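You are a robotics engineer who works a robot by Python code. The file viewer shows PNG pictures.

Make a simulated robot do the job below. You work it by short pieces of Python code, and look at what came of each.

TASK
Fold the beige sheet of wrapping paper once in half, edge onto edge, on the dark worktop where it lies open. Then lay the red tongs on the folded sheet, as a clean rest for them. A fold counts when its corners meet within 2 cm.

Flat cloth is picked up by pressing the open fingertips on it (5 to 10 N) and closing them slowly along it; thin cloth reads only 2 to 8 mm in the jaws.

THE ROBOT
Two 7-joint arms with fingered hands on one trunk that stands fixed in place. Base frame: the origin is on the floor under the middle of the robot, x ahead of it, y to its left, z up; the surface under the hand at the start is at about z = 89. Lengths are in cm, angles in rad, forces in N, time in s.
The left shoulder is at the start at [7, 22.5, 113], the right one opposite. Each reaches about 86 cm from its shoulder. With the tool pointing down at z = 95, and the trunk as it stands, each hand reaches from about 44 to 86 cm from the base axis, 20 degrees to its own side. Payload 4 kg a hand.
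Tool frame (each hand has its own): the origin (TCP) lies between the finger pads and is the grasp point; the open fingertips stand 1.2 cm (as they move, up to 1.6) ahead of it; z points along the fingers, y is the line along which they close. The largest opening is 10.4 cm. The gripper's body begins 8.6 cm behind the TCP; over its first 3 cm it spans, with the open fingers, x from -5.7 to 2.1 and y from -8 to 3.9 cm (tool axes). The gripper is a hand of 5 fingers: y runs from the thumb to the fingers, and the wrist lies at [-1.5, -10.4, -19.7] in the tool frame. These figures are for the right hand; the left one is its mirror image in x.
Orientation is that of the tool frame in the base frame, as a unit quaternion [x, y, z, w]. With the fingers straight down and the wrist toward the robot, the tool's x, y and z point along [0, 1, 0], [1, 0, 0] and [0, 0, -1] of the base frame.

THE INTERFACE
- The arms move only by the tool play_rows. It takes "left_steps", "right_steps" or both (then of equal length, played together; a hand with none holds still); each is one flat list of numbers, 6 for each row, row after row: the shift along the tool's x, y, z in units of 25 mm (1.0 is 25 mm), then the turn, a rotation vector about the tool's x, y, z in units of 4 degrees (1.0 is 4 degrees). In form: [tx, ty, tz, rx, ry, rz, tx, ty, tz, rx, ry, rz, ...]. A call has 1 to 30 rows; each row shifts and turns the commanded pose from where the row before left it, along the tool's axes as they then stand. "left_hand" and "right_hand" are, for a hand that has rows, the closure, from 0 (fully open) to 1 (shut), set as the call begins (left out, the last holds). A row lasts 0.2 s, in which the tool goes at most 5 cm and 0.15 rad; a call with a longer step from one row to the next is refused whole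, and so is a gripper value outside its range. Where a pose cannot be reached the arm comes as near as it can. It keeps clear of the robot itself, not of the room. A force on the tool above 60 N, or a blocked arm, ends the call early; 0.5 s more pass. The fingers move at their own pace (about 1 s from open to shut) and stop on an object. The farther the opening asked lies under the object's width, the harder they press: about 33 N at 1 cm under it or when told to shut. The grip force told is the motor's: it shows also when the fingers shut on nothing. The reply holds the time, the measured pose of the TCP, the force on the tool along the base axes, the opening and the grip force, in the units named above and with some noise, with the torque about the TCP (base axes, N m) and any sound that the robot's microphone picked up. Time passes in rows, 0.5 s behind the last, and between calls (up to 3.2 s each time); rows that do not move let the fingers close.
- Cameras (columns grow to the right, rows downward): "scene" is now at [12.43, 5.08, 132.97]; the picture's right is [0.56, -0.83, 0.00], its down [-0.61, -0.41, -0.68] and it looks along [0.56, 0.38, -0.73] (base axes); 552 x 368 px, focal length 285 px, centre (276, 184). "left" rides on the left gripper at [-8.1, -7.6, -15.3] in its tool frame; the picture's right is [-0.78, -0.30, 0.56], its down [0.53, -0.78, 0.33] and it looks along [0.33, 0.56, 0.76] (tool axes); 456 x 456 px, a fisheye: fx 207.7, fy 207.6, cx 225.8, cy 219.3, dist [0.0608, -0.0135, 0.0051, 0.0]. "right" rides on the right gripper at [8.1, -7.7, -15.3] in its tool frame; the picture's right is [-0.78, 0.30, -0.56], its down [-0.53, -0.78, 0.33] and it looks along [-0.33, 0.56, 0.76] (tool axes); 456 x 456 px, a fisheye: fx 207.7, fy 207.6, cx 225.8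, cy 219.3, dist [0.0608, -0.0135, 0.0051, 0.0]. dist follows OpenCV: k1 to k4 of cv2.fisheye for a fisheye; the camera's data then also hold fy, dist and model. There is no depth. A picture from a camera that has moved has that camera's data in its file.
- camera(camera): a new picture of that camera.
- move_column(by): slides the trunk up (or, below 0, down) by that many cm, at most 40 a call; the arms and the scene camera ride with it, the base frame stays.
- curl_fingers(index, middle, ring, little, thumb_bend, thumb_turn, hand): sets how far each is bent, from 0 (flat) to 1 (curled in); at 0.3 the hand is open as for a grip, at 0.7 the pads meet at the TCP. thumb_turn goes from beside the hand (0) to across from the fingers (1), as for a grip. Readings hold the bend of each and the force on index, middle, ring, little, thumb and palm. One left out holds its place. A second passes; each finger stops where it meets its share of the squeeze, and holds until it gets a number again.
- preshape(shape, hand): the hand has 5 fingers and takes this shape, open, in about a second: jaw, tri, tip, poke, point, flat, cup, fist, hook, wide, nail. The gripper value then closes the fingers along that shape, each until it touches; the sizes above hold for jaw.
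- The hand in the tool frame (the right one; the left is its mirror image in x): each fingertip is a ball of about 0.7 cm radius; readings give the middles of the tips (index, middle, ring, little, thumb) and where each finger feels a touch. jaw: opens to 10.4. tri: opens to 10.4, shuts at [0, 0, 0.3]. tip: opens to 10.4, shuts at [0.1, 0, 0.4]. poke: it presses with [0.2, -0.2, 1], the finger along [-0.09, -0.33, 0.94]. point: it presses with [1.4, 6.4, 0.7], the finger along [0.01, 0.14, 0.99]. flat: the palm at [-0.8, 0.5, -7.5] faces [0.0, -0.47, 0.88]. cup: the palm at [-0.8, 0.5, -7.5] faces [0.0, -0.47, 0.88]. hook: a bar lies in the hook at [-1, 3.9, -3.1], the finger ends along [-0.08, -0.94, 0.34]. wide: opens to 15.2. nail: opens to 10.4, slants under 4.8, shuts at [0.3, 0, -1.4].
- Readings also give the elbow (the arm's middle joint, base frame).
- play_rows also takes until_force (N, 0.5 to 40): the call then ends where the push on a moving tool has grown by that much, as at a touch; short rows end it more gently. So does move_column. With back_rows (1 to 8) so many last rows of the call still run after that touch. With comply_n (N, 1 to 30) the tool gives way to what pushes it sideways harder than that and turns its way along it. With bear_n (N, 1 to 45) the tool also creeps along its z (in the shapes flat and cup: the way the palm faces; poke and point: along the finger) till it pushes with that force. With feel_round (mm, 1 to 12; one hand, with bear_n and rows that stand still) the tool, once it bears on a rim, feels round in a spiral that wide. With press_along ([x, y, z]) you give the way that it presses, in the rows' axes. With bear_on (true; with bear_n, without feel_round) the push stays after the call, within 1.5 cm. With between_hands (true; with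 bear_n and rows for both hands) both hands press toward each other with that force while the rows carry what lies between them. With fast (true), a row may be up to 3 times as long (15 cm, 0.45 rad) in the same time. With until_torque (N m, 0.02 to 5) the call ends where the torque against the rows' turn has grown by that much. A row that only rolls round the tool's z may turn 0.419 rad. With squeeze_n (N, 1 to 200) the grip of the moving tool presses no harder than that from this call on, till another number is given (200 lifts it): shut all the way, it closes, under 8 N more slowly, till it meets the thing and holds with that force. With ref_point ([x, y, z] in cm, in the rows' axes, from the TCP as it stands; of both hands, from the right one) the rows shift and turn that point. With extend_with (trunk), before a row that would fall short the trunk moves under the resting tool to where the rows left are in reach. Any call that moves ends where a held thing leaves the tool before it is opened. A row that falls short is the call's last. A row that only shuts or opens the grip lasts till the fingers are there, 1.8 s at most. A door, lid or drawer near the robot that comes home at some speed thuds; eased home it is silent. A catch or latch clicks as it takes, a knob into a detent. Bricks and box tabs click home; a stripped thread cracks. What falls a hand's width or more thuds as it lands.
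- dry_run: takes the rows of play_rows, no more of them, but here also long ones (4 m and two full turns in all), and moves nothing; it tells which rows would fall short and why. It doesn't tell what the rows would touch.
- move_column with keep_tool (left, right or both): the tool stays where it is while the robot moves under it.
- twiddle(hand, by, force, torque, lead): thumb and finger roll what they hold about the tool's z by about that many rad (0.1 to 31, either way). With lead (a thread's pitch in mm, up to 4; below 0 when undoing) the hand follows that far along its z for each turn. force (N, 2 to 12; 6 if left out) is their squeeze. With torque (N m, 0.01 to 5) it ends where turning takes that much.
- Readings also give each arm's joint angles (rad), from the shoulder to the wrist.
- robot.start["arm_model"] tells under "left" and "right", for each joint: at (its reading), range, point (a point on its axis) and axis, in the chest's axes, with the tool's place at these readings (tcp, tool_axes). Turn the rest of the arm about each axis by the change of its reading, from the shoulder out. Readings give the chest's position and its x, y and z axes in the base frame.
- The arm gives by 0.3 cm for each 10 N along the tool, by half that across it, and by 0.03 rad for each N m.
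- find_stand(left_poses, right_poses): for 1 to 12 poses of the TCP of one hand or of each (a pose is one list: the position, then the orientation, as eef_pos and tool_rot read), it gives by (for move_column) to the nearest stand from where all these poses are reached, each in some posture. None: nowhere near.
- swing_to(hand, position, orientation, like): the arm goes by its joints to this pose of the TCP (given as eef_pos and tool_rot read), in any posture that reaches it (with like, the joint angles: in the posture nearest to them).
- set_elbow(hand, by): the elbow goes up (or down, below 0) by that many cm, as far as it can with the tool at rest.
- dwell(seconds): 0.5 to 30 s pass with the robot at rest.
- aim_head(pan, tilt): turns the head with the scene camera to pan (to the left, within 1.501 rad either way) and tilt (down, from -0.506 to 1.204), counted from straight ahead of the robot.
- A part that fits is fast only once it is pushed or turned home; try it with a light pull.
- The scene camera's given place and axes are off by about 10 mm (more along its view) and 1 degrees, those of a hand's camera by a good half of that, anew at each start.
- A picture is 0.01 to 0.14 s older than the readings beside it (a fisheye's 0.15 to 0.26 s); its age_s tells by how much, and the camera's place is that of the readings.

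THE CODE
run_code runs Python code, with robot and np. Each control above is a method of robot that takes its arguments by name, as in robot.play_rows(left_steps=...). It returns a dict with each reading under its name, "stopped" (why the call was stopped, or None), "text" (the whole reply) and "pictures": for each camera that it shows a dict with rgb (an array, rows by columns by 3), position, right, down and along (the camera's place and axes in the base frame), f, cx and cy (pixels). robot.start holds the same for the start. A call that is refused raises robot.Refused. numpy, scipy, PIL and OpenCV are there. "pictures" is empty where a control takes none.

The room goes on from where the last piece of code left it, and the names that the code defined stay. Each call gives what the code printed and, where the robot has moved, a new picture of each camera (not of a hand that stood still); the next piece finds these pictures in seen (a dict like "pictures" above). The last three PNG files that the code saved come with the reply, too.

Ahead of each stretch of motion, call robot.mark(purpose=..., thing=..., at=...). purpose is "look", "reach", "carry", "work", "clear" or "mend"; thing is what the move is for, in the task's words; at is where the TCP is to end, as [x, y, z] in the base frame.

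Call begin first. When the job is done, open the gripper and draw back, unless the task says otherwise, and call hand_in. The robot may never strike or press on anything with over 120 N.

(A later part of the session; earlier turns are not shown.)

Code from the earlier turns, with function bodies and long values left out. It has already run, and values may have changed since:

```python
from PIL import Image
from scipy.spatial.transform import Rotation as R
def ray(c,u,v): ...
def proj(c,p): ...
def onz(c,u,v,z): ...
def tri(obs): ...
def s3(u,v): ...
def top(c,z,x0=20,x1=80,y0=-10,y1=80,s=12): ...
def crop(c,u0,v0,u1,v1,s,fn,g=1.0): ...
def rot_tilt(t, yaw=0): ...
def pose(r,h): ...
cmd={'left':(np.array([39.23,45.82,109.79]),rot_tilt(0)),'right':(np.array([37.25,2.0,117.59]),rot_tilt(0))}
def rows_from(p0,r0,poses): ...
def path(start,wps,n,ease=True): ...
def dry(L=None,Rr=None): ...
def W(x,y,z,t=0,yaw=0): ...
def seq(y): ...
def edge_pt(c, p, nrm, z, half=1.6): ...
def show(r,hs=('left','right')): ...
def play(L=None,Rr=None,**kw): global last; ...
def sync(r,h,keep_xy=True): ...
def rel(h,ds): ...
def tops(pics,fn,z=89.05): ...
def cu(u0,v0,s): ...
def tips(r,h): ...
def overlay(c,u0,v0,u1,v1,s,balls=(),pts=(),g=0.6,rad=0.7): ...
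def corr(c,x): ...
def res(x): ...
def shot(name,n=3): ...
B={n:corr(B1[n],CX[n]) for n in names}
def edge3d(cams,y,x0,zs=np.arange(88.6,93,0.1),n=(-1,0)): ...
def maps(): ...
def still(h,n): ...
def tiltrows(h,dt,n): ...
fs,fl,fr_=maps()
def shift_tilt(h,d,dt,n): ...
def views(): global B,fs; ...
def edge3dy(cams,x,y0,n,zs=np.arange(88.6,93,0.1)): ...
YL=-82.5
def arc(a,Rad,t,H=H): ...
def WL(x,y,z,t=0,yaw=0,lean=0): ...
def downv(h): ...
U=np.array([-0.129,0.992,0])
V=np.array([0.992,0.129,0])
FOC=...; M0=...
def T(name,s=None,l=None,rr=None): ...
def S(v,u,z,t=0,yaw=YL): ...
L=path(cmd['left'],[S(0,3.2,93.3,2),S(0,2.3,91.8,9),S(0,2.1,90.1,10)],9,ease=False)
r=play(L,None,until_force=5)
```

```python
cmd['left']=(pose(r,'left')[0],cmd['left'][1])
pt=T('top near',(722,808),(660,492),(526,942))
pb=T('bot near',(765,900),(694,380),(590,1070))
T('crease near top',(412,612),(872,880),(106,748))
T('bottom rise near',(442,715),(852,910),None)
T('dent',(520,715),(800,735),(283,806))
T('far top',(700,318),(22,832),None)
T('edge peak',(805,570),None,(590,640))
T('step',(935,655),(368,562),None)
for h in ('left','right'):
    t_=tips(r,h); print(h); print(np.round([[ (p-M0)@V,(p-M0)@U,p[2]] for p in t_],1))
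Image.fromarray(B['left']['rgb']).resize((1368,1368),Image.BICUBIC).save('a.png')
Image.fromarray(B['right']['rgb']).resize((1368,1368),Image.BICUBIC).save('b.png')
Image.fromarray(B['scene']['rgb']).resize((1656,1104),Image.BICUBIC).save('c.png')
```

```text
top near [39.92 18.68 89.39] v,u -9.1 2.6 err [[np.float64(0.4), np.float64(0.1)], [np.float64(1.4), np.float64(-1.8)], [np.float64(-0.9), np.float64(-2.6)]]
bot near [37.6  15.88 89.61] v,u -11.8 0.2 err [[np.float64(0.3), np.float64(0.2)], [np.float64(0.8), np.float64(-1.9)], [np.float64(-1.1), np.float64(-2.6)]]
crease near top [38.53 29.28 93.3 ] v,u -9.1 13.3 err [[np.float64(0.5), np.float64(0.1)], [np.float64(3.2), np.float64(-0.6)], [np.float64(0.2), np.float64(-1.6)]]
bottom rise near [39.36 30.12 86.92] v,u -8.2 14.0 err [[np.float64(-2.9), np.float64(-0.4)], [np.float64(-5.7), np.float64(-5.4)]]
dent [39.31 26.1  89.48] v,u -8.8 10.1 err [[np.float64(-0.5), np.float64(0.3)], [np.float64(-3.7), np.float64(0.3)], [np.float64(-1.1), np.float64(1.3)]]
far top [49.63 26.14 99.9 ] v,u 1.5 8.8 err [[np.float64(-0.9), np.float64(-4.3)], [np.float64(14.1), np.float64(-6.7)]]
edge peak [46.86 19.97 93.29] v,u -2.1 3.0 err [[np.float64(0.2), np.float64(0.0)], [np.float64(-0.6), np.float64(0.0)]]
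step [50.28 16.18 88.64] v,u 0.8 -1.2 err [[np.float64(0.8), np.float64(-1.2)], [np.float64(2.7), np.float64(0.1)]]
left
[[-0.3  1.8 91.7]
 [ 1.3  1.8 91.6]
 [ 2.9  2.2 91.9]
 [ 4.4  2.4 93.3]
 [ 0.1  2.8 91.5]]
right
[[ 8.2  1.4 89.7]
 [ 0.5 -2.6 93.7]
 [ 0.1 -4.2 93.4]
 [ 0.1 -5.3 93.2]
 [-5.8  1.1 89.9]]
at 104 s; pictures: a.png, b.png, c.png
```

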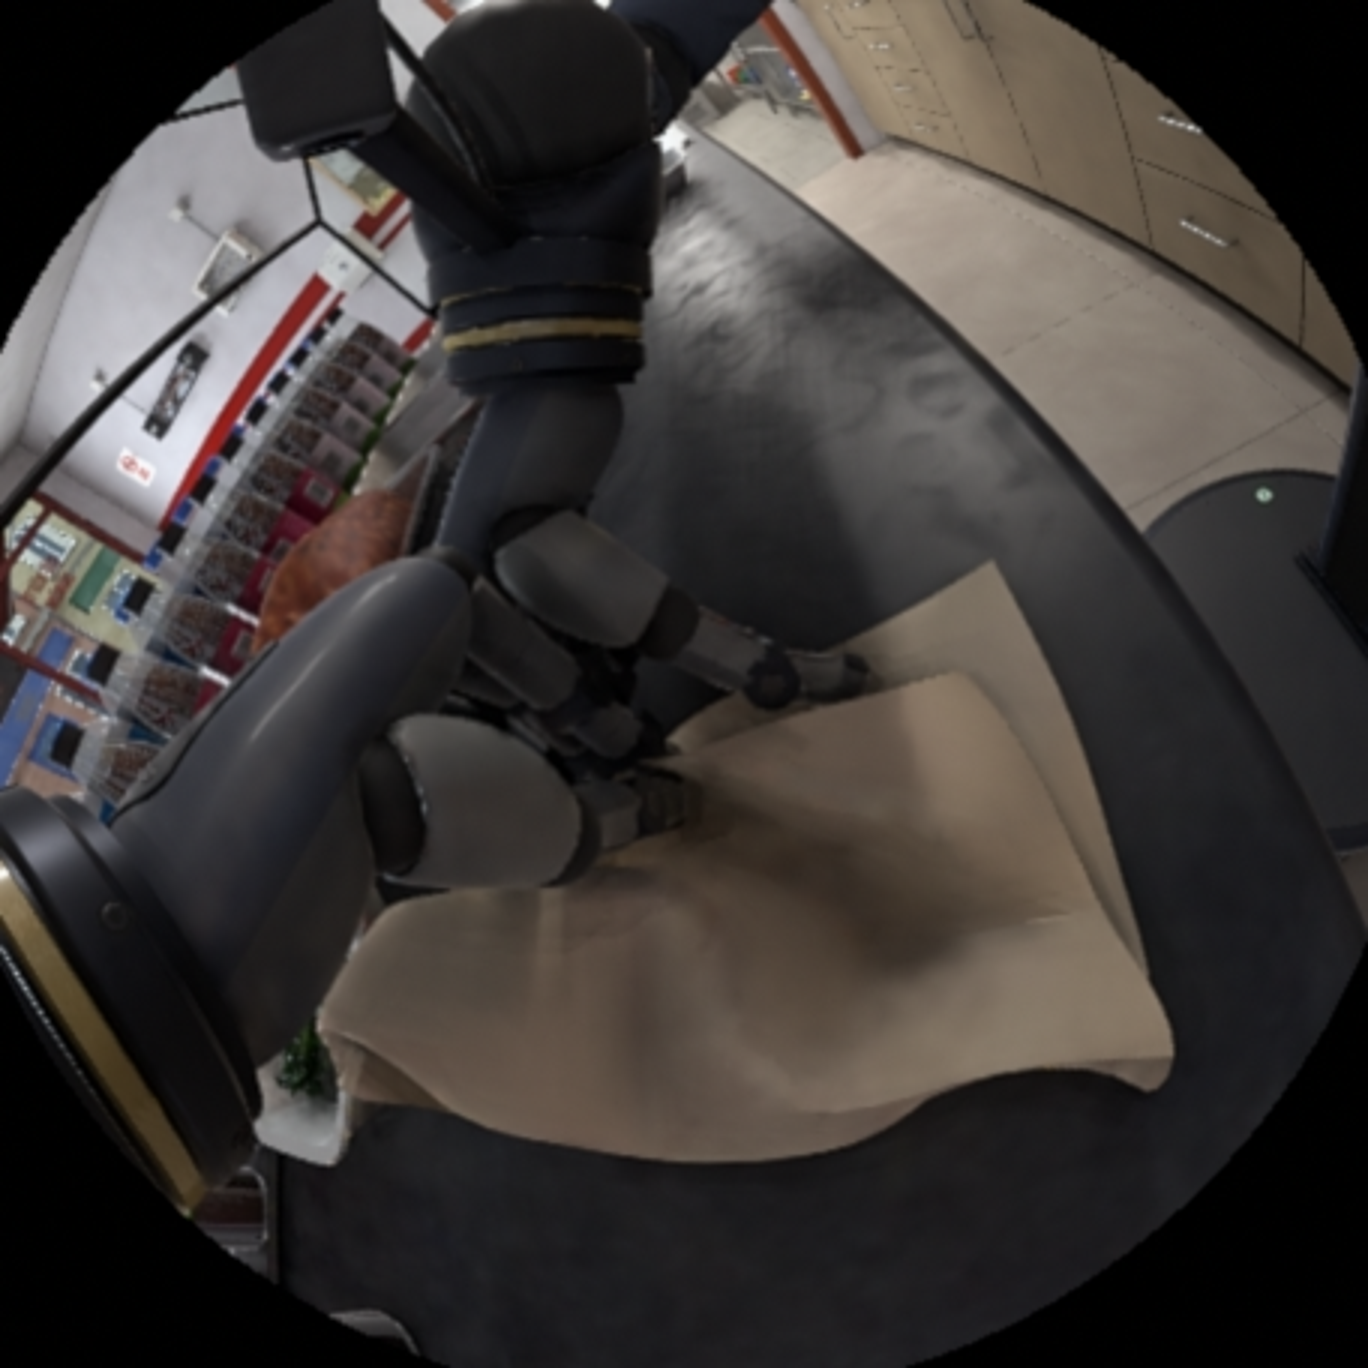

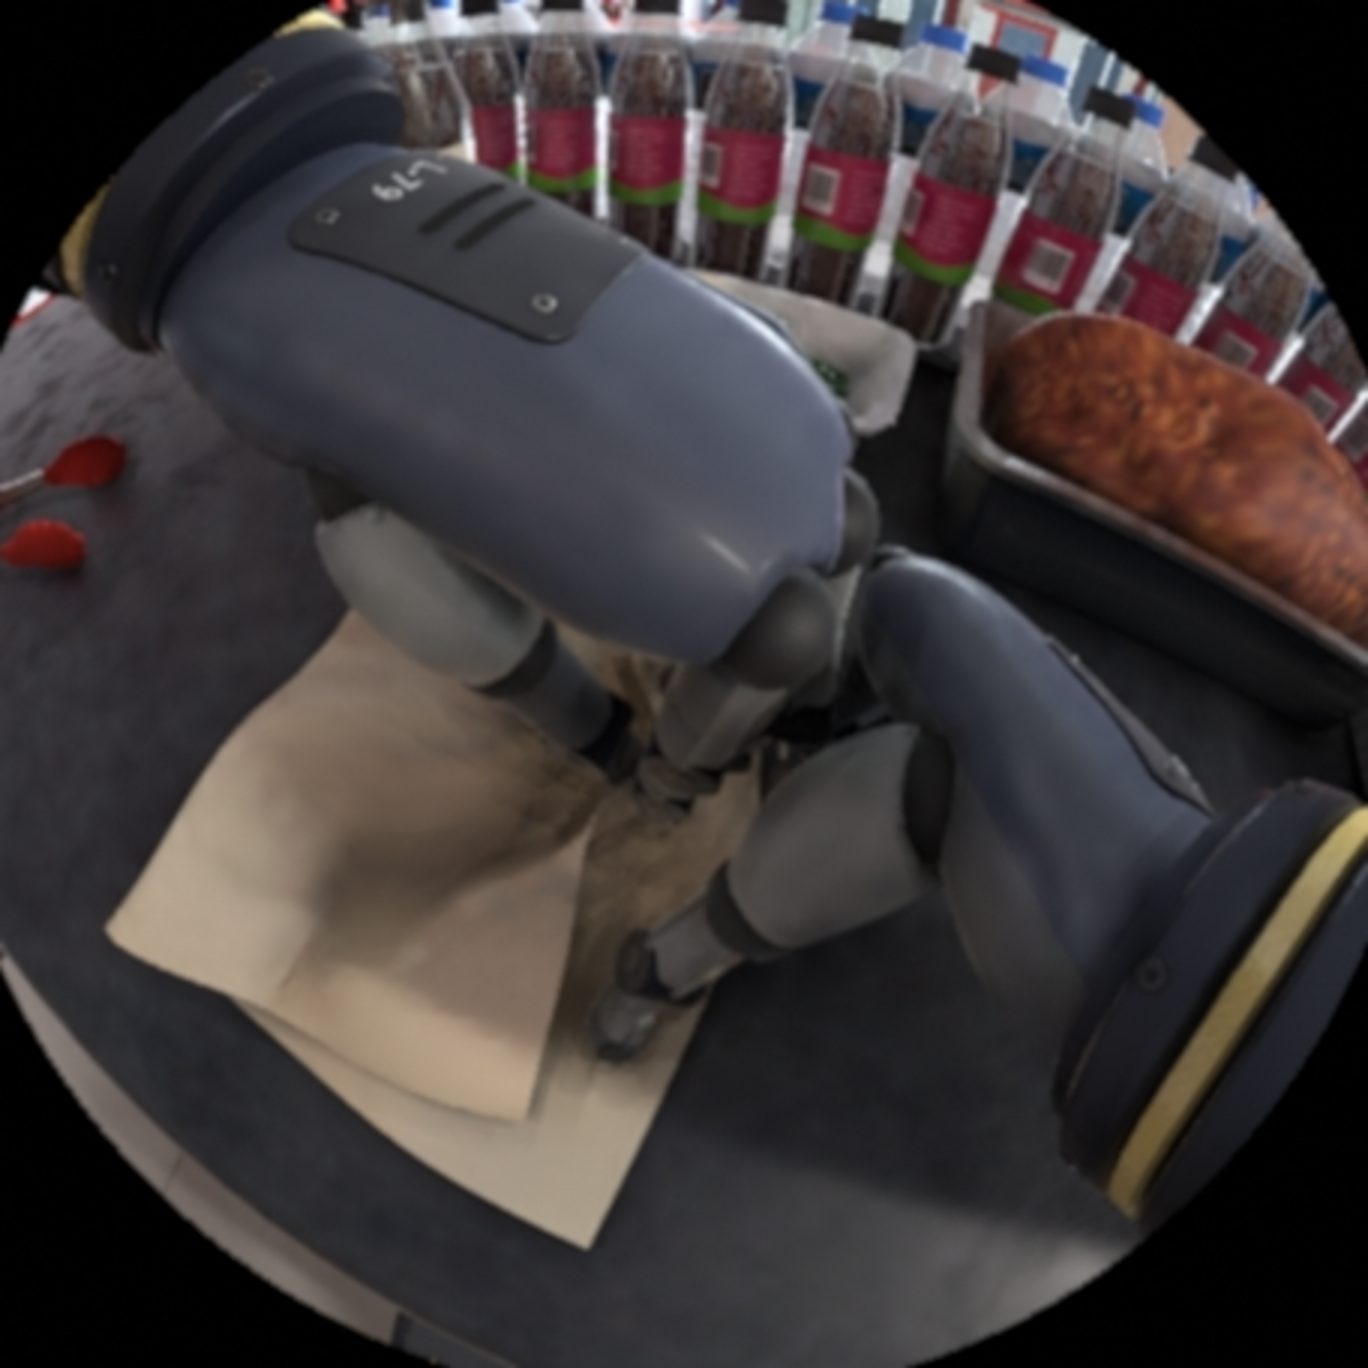

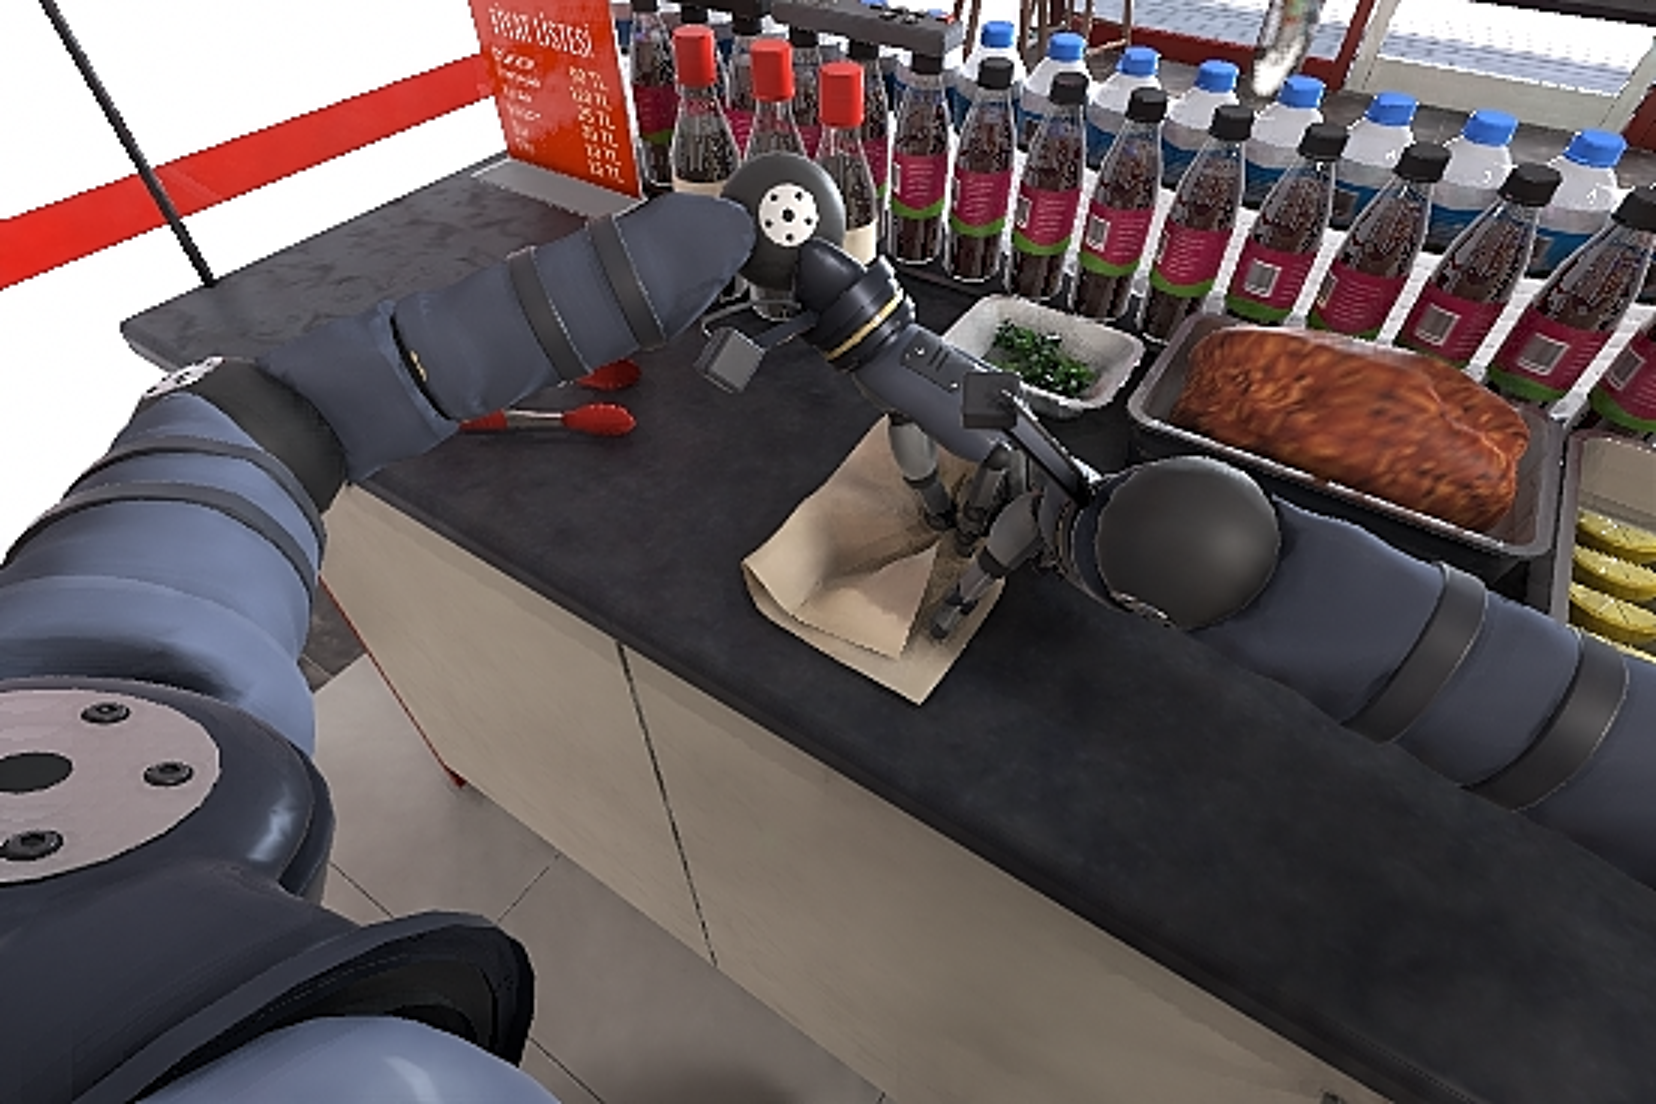

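```python
B={k:shot(k,8) for k in ['scene','left','right']}
crop(B['right'],150,200,290,340,8,'b.png',0.6)
crop(B['left'],90,220,260,390,7,'a.png',0.6)
crop(B['scene'],280,125,360,205,14,'c.png',0.8)
c=B['left']
for nm,px in (('far peak',(22,832)),('far low',(45,915)),('far low2',(130,922)),('far sil',(95,725))):
    d=ray(c,*fl(*px))
    out=[]
    for v in (4,6,8,10,12):
        s=(v-(c['position']-M0)@V)/(d@V); p=c['position']+s*d
        out.append((v,round((p-M0)@U,1),round(p[2],1)))
    print(nm,[tuple(map(float,o)) for o in out])
```

```text
far peak [(4.0, 8.6, 99.6), (6.0, 8.2, 98.7), (8.0, 7.7, 97.8), (10.0, 7.2, 96.9), (12.0, 6.7, 96.0)]
far low [(4.0, 10.3, 99.0), (6.0, 10.1, 98.1), (8.0, 9.8, 97.1), (10.0, 9.6, 96.1), (12.0, 9.4, 95.2)]
far low2 [(4.0, 10.3, 97.1), (6.0, 10.1, 95.8), (8.0, 9.9, 94.5), (10.0, 9.7, 93.2), (12.0, 9.5, 91.9)]
far sil [(4.0, 5.8, 97.8), (6.0, 4.9, 96.7), (8.0, 4.0, 95.5), (10.0, 3.1, 94.4), (12.0, 2.2, 93.2)]
at 104 s; pictures: b.png, a.png, c.png
```

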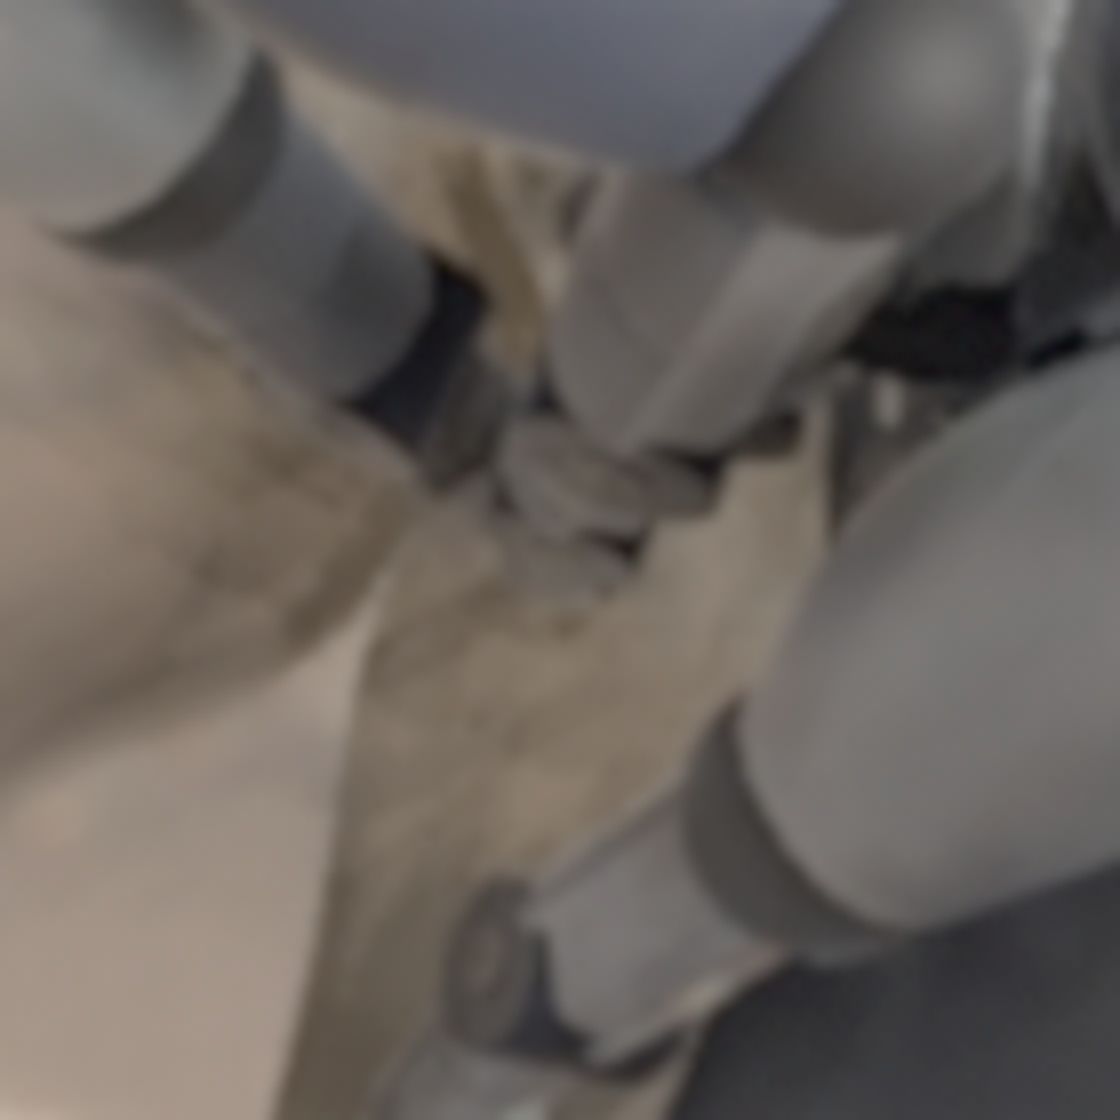

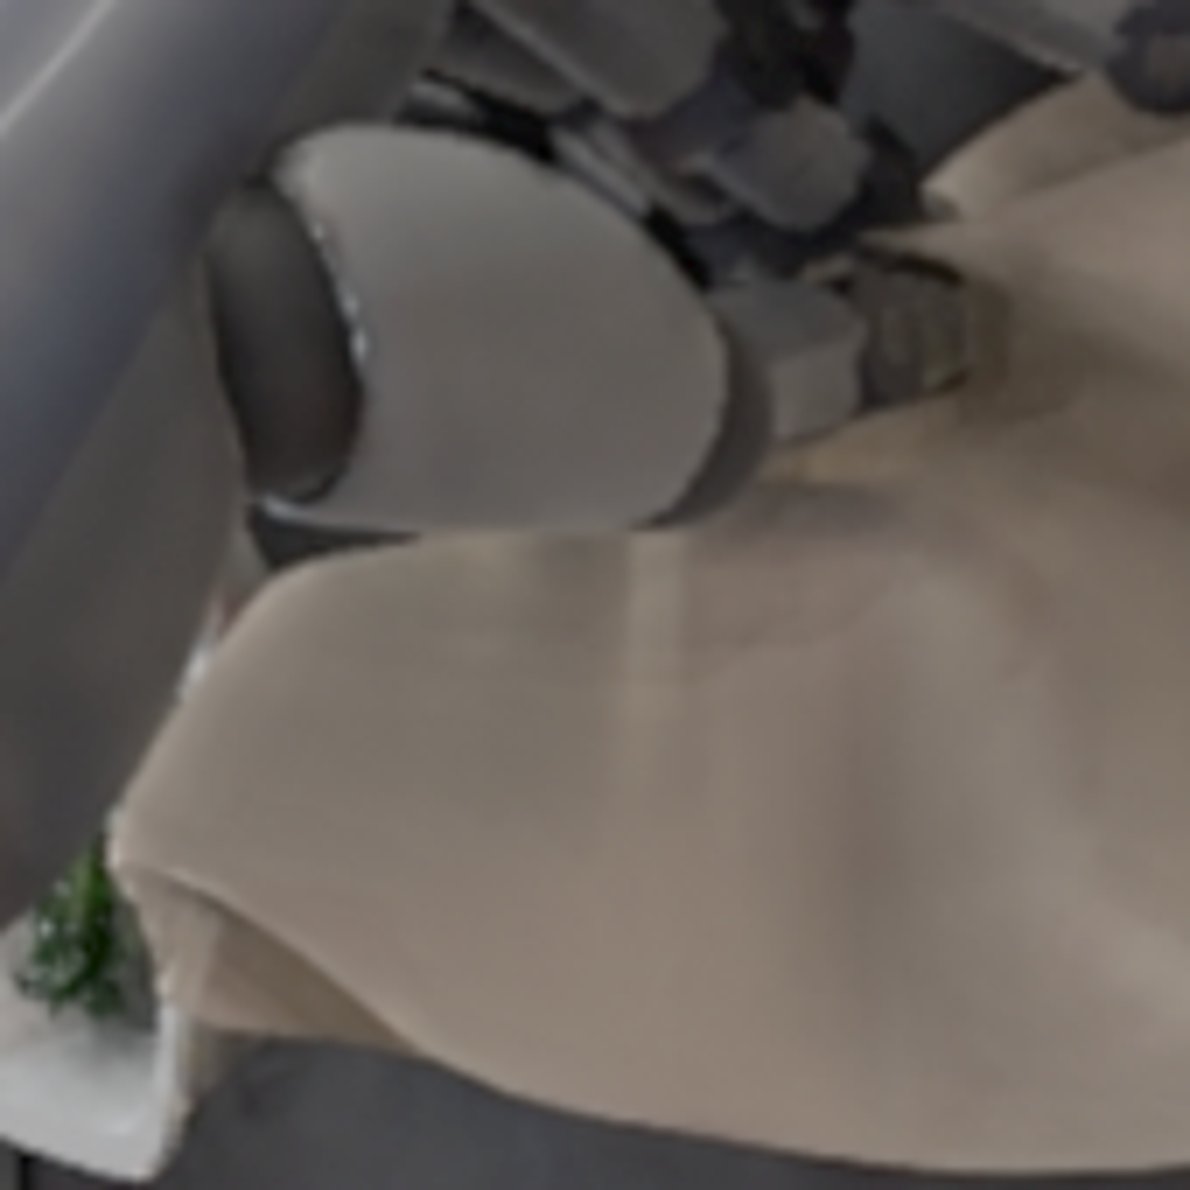

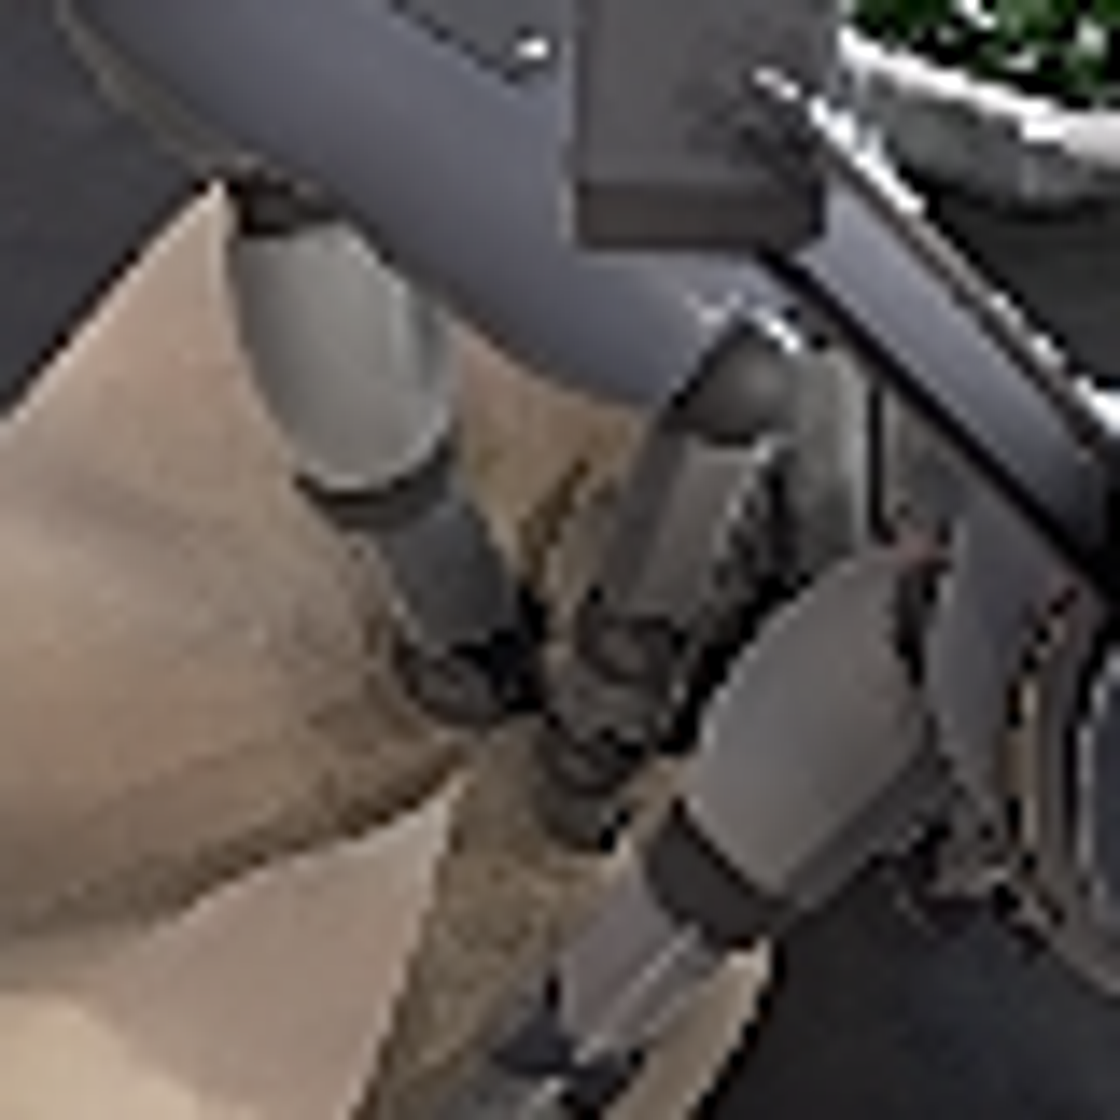

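```python
zl,zr,zs=cu(90,220,7),cu(150,200,8),cu(280,125,14)
def vu(p): q=np.asarray(p)-M0; return np.round([q@V,q@U,p[2]],1)
p,e=tri([(B['left'],*zl(865,238)),(B['right'],*zr(420,510)),(B['scene'],*zs(470,745))]); print(vu(p),e,np.linalg.norm(p-pt))
p,e=tri([(B['right'],*zr(420,510)),(B['scene'],*zs(470,745))]); print(vu(p),e,np.linalg.norm(p-pt))
p,e=tri([(B['left'],*zl(925,188)),(B['scene'],*zs(770,955))]); print('step',vu(p),e)
tl=tips(r,'left')
for k,z in (('left',zl),('right',zr),('scene',zs)):
    o=np.array(z(0,0)); s=1/(np.array(z(1,0))[0]-o[0])
    print(k,[np.round((proj(B[k],q)-o)*s).tolist() for q in tl[[0,1,4]]])
def about(P,c,axis,deg,d=(0,0,0)):
    q=R.from_rotvec(np.radians(deg)*np.asarray(axis,float)/np.linalg.norm(axis))
    return (np.asarray(c)+q.apply(P[0]-c)+np.array(d,float),q*P[1])
tr=tips(r,'right')
R1=about(cmd['right'],tr[4],tr[0]-tr[4],8,(0,0,-0.08))
print(R1[0],R1[1].apply([0,0,1]))
print(S(0,0,0,10)[1].apply([0,0,1]),cmd['left'][1].apply([0,0,1]))
```

```text
[-1.4  2.9 93.7] [array([ 5.8, -0.3]), array([-2. , -0.9]), array([ 1.7, -1.7])] 8.84081919763837
[-1.2  3.1 92.9] [array([-2.8, -0.2]), array([1. , 0.2])] 8.686462850336861
step [ 0.8 -1.1 88.9] [array([2.2, 0. ]), array([ 0.6, -1. ])]
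left [[924.0, 251.0], [831.0, 311.0], [919.0, 337.0]]
right [[558.0, 517.0], [603.0, 373.0], [475.0, 452.0]]
scene [[584.0, 799.0], [621.0, 725.0], [528.0, 763.0]]
[50.42 18.69 89.02] [-0.07  0.61 -0.79]
[ 0.02 -0.17 -0.98] [ 0.02 -0.17 -0.98]
at 104 s; pictures: none, as the robot has not moved
```

```python
def by_tip(h,k,q,target,r_=None):
    """TCP pose with orientation q that puts fingertip k (centre) at target"""
    r_=r_ or r
    p0,q0=pose(r_,h); loc=q0.inv().apply(tips(r_,h)[k]-p0)
    return (np.asarray(target,float)-q.apply(loc),q)
def P(v,u,z): return M0+v*V+u*U+np.array([0,0,z],float)
qL=rot_tilt(18,YL)
L1=by_tip('left',4,qL,P(-1.0,2.9,91.3)); L2=by_tip('left',4,qL,P(-1.2,2.7,89.55))
robot.mark(purpose='work',thing='beige sheet of wrapping paper',at=[float(x) for x in L2[0]])
r=play(path(cmd['left'],[L1],3),path(cmd['right'],[R1],3))
show(r,['left','right'])
r=play(path(cmd['left'],[L2],4,ease=False),until_force=6)
show(r,['left','right'])
for h in ('left','right'): print(h,[vu(p).tolist() for p in tips(r,h)])
views()
```

```text
t 105.4 stopped None
left pos [48.13 19.53 91.83] cmd [48.03 19.55 91.84] roterr deg [0.58 0.11 0.27] F [2.2, 1.6, 2.7] M [0.1, 0.01, -0.14] w 0.01 gf 10.9
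   ff [0.0, 0.0, 0.0, 0.1, 0.1, 0.1] tips [[-0.51, 0.4, 0.37], [1.14, 0.38, 0.42], [2.69, 0.07, 0.15], [4.24, 0.06, -1.29], [-0.04, -0.6, 0.37]] elbow [21.21, 50.54, 102.39]
right pos [50.33 18.65 89.25] cmd [50.42 18.69 89.02] roterr deg [0.18 0.13 0.71] F [-2.5, -1.6, 4.5] M [0.0, -0.03, 0.08] w 12.4 gf 0.1
   ff [0.5, 0.0, 0.0, 0.0, 0.0, 0.0] tips [[0.62, 6.8, -0.14], [-1.0, -0.68, -5.74], [-2.5, -1.03, -6.29], [-3.64, -0.99, -6.66], [-0.01, -7.03, -0.6]] elbow [37.72, -26.27, 101.49]
t 106.7 stopped stopped in row 4 (left hand): the force on the tool changed by as much as was asked; the commanded pose now lies on the row's line, as far along as the tool got
left pos [48.13 19.57 91.3 ] cmd [47.86 19.33 90.09] roterr deg [ 0.48 -0.07 -0.05] F [1.2, 0.6, 2.1] M [0.08, -0.01, -0.08] w 0.01 gf 9.7
   ff [0.0, 0.0, 0.0, 0.1, 0.0, 0.0] tips [[-0.5, 0.35, 0.43], [1.14, 0.38, 0.42], [2.69, 0.07, 0.15], [4.24, 0.06, -1.29], [-0.04, -0.6, 0.37]] elbow [20.64, 50.62, 102.5]
right pos [50.33 18.76 89.19] cmd [50.42 18.69 89.02] roterr deg [0.33 0.14 0.7 ] F [-1.4, -0.6, 1.3] M [0.02, -0.04, 0.0] w 12.3 gf 0.0
   ff [0.0, 0.0, 0.0, 0.1, 0.1, 0.0] tips [[0.62, 6.8, -0.14], [-1.0, -0.68, -5.74], [-2.5, -1.03, -6.29], [-3.64, -0.99, -6.66], [-0.03, -7.03, -0.39]] elbow [37.72, -26.27, 101.49]
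left [[-1.4, 2.0, 91.0], [0.3, 2.0, 91.0], [1.8, 2.3, 91.2], [3.4, 2.8, 92.6], [-0.9, 2.9, 90.8]]
right [[8.0, 1.6, 89.5], [0.5, -3.0, 93.1], [0.1, -4.5, 92.6], [0.1, -5.6, 92.2], [-5.8, 1.3, 89.7]]
at 107 s; pictures: scene, right, left, a.png, b.png, c.png
```

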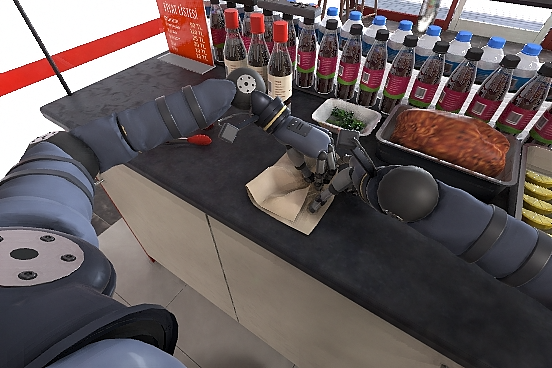

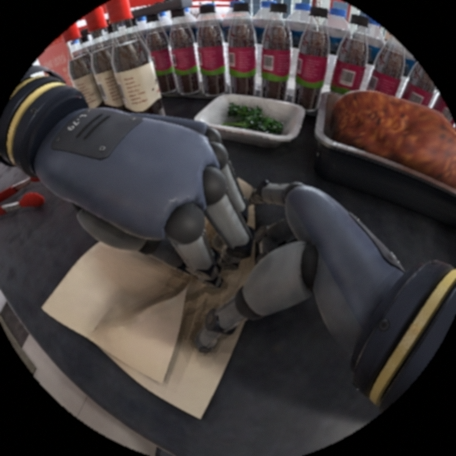

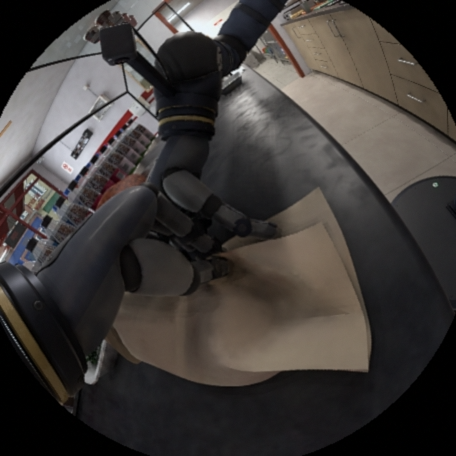

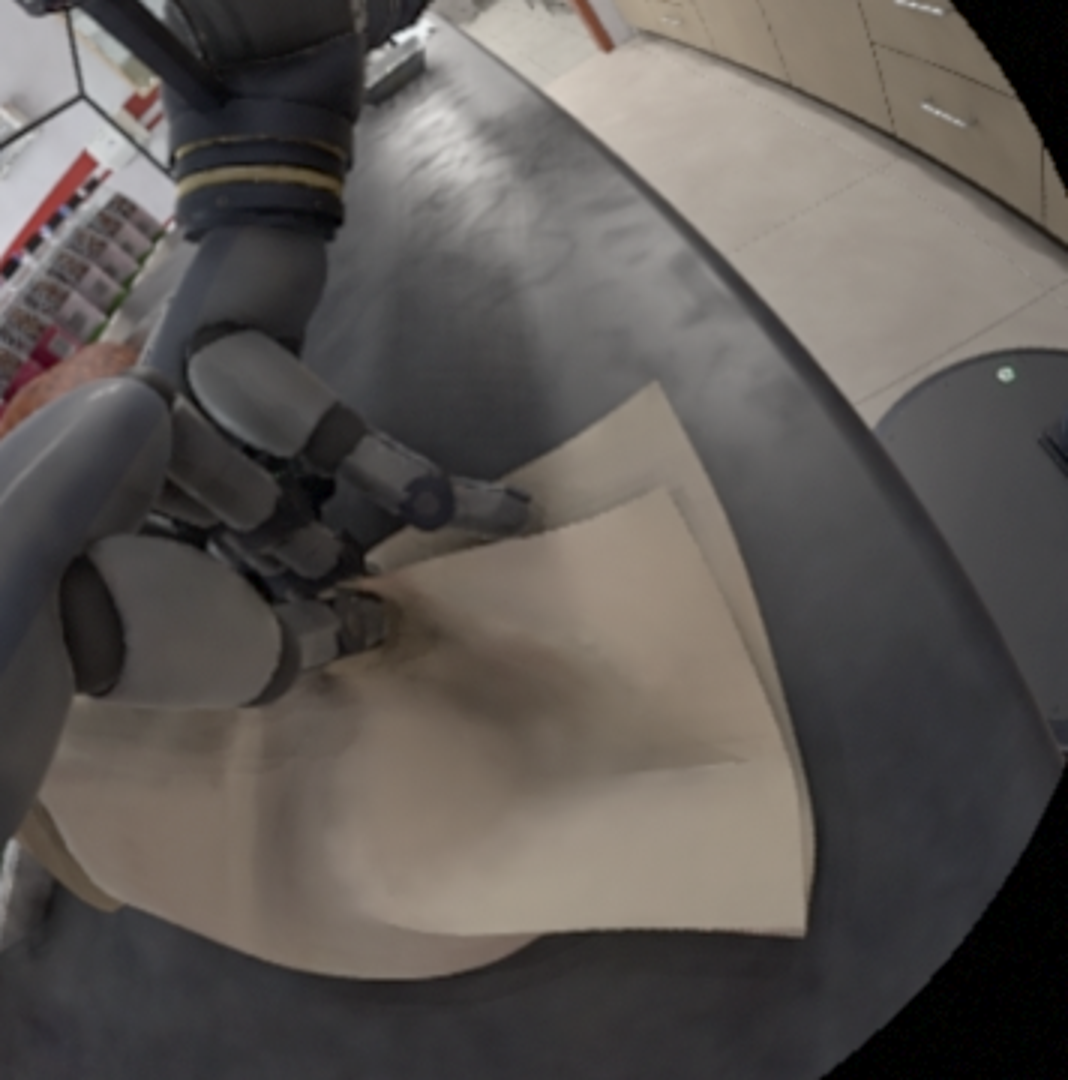

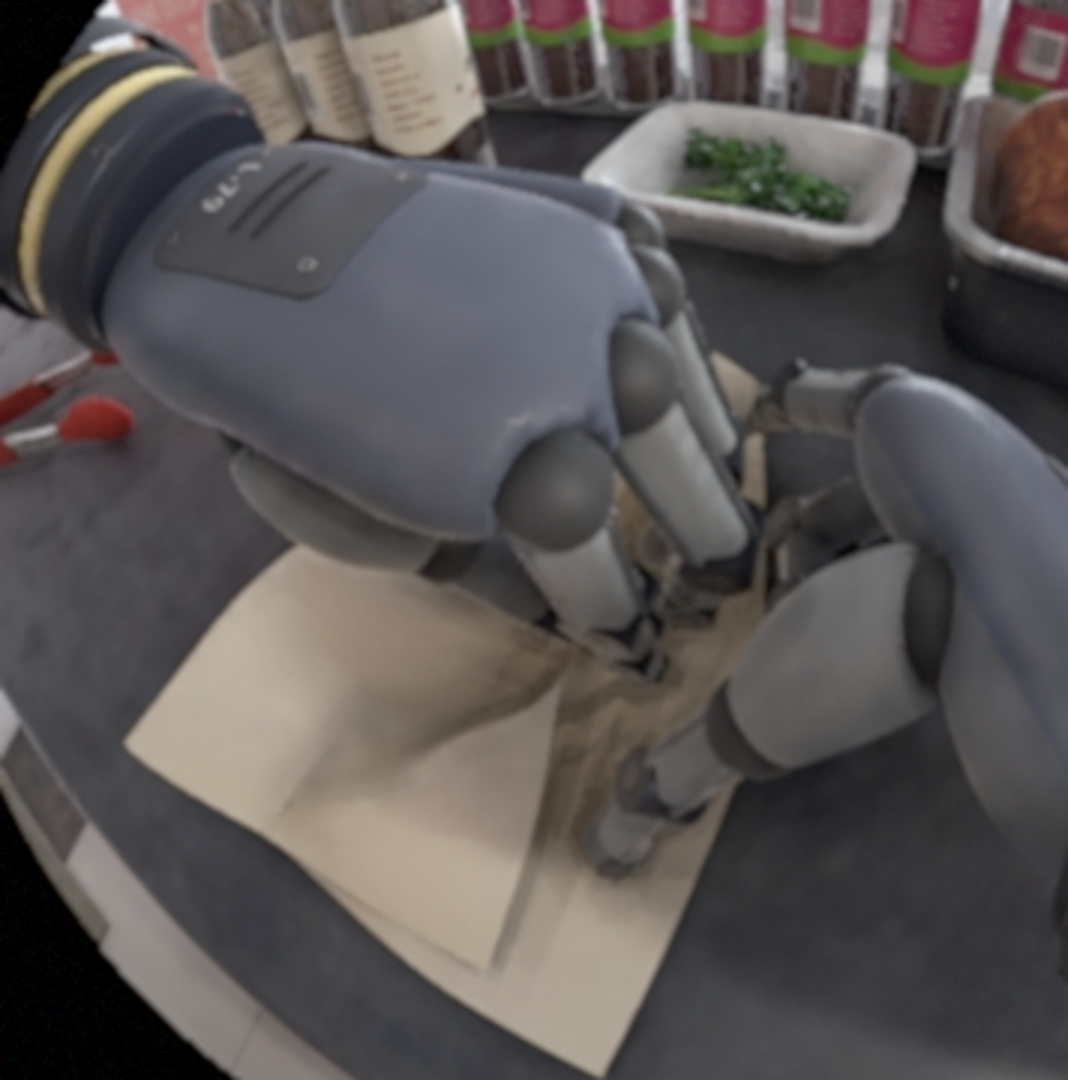

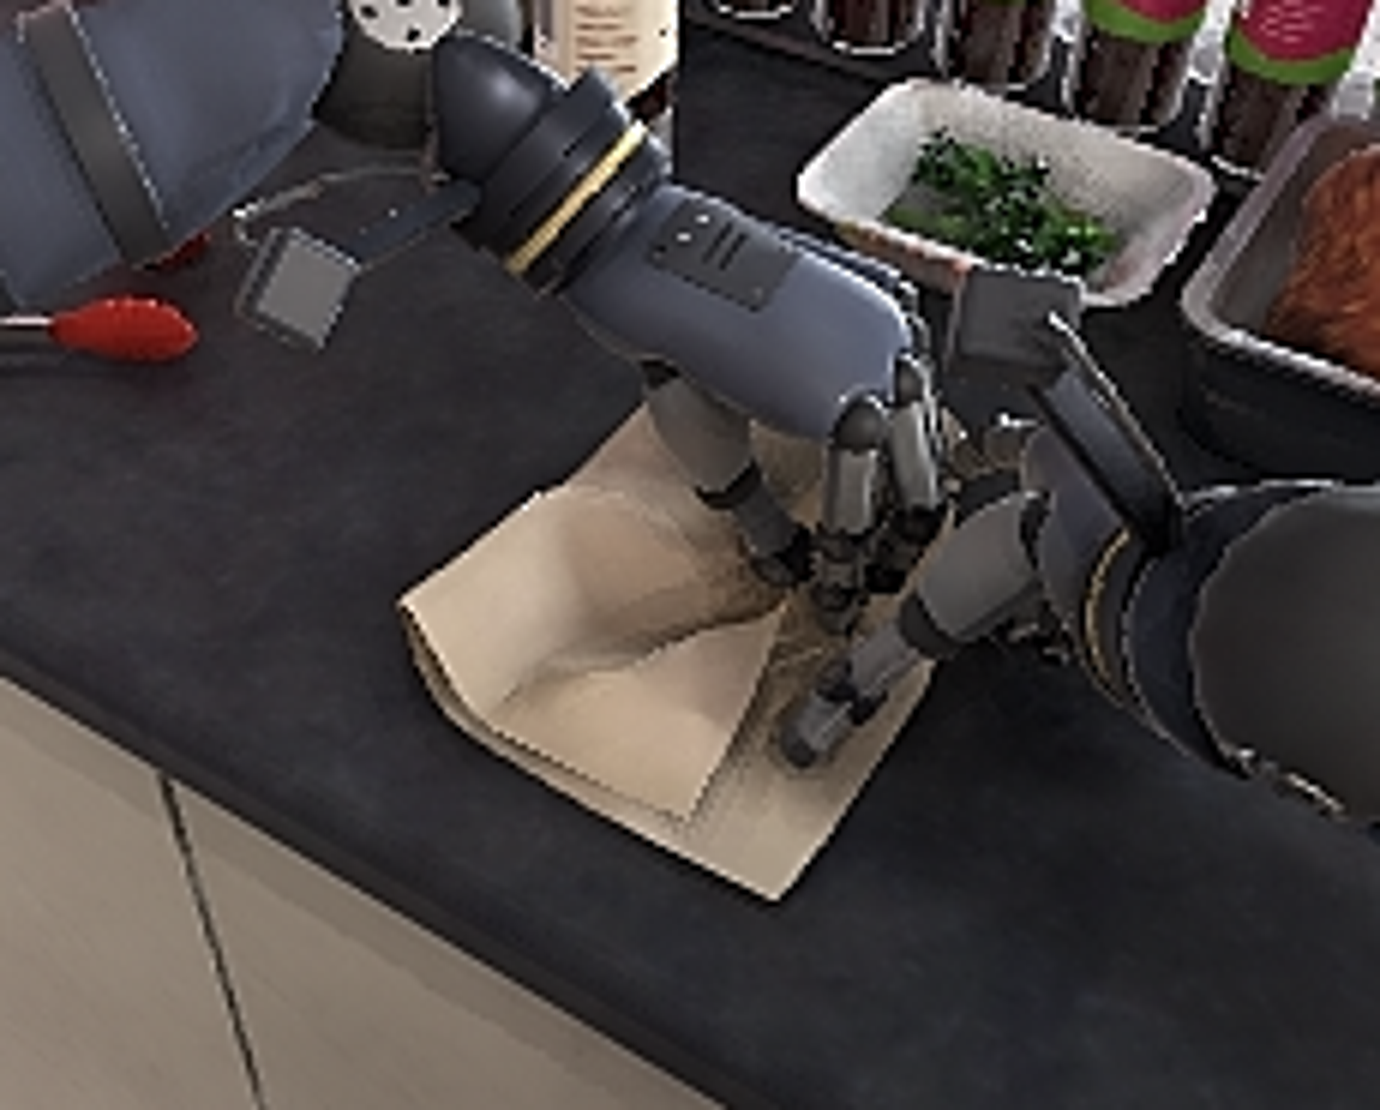

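```python
cmd['left']=(pose(r,'left')[0],cmd['left'][1])
th=tips(r,'left')[4]
qL=R.from_rotvec(np.radians(-5)*U)*rot_tilt(12,YL)
print(qL.apply([0,0,-1])@V)
L1=by_tip('left',4,qL,th+[0,0,-0.3])
robot.mark(purpose='work',thing='beige sheet of wrapping paper',at=[float(L1[0][0]),float(L1[0][1]),90.2])
rows=path(cmd['left'],[L1],4)+[L1]*4
r=play(rows,bear_n=10,press_along=downv('left'),bear_on=True)
cmd['left']=(pose(r,'left')[0],cmd['left'][1])
show(r,['left','right'])
for h in ('left','right'): print(h,[vu(p).tolist() for p in tips(r,h)])
views()
```

```text
-0.08563961486524377
t 108.4 stopped None
left pos [47.96 19.31 90.67] cmd [47.96 19.31 90.67] roterr deg [ 0.05  0.02 -0.05] F [0.9, 1.2, 8.2] M [0.07, -0.06, -0.08] w 0.01 gf 9.7
   ff [0.1, 0.0, 0.1, 0.0, 0.0, 0.1] tips [[-0.5, 0.35, 0.43], [1.14, 0.38, 0.42], [2.82, 0.05, 0.08], [4.24, 0.06, -1.29], [-0.04, -0.6, 0.37]] elbow [20.65, 50.73, 102.96]
right pos [50.3  18.68 89.34] cmd [50.42 18.69 89.02] roterr deg [0.21 0.11 0.79] F [0.1, -1.2, 1.4] M [0.01, 0.03, 0.08] w 12.31 gf 0.0
   ff [0.0, 0.0, 0.0, 0.1, 0.0, 0.1] tips [[0.71, 6.76, -0.24], [-1.0, -0.68, -5.74], [-2.5, -1.03, -6.29], [-3.64, -0.99, -6.66], [-0.03, -7.03, -0.39]] elbow [38.08, -26.45, 101.38]
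left [[-1.5, 1.8, 90.3], [0.1, 1.8, 90.4], [1.8, 2.2, 90.8], [3.1, 2.4, 92.3], [-1.1, 2.7, 90.2]]
right [[8.0, 1.5, 89.8], [0.5, -3.0, 93.2], [0.1, -4.5, 92.8], [0.1, -5.7, 92.3], [-5.9, 1.2, 89.8]]
at 108 s; pictures: scene, left, a.png, b.png, c.png
```

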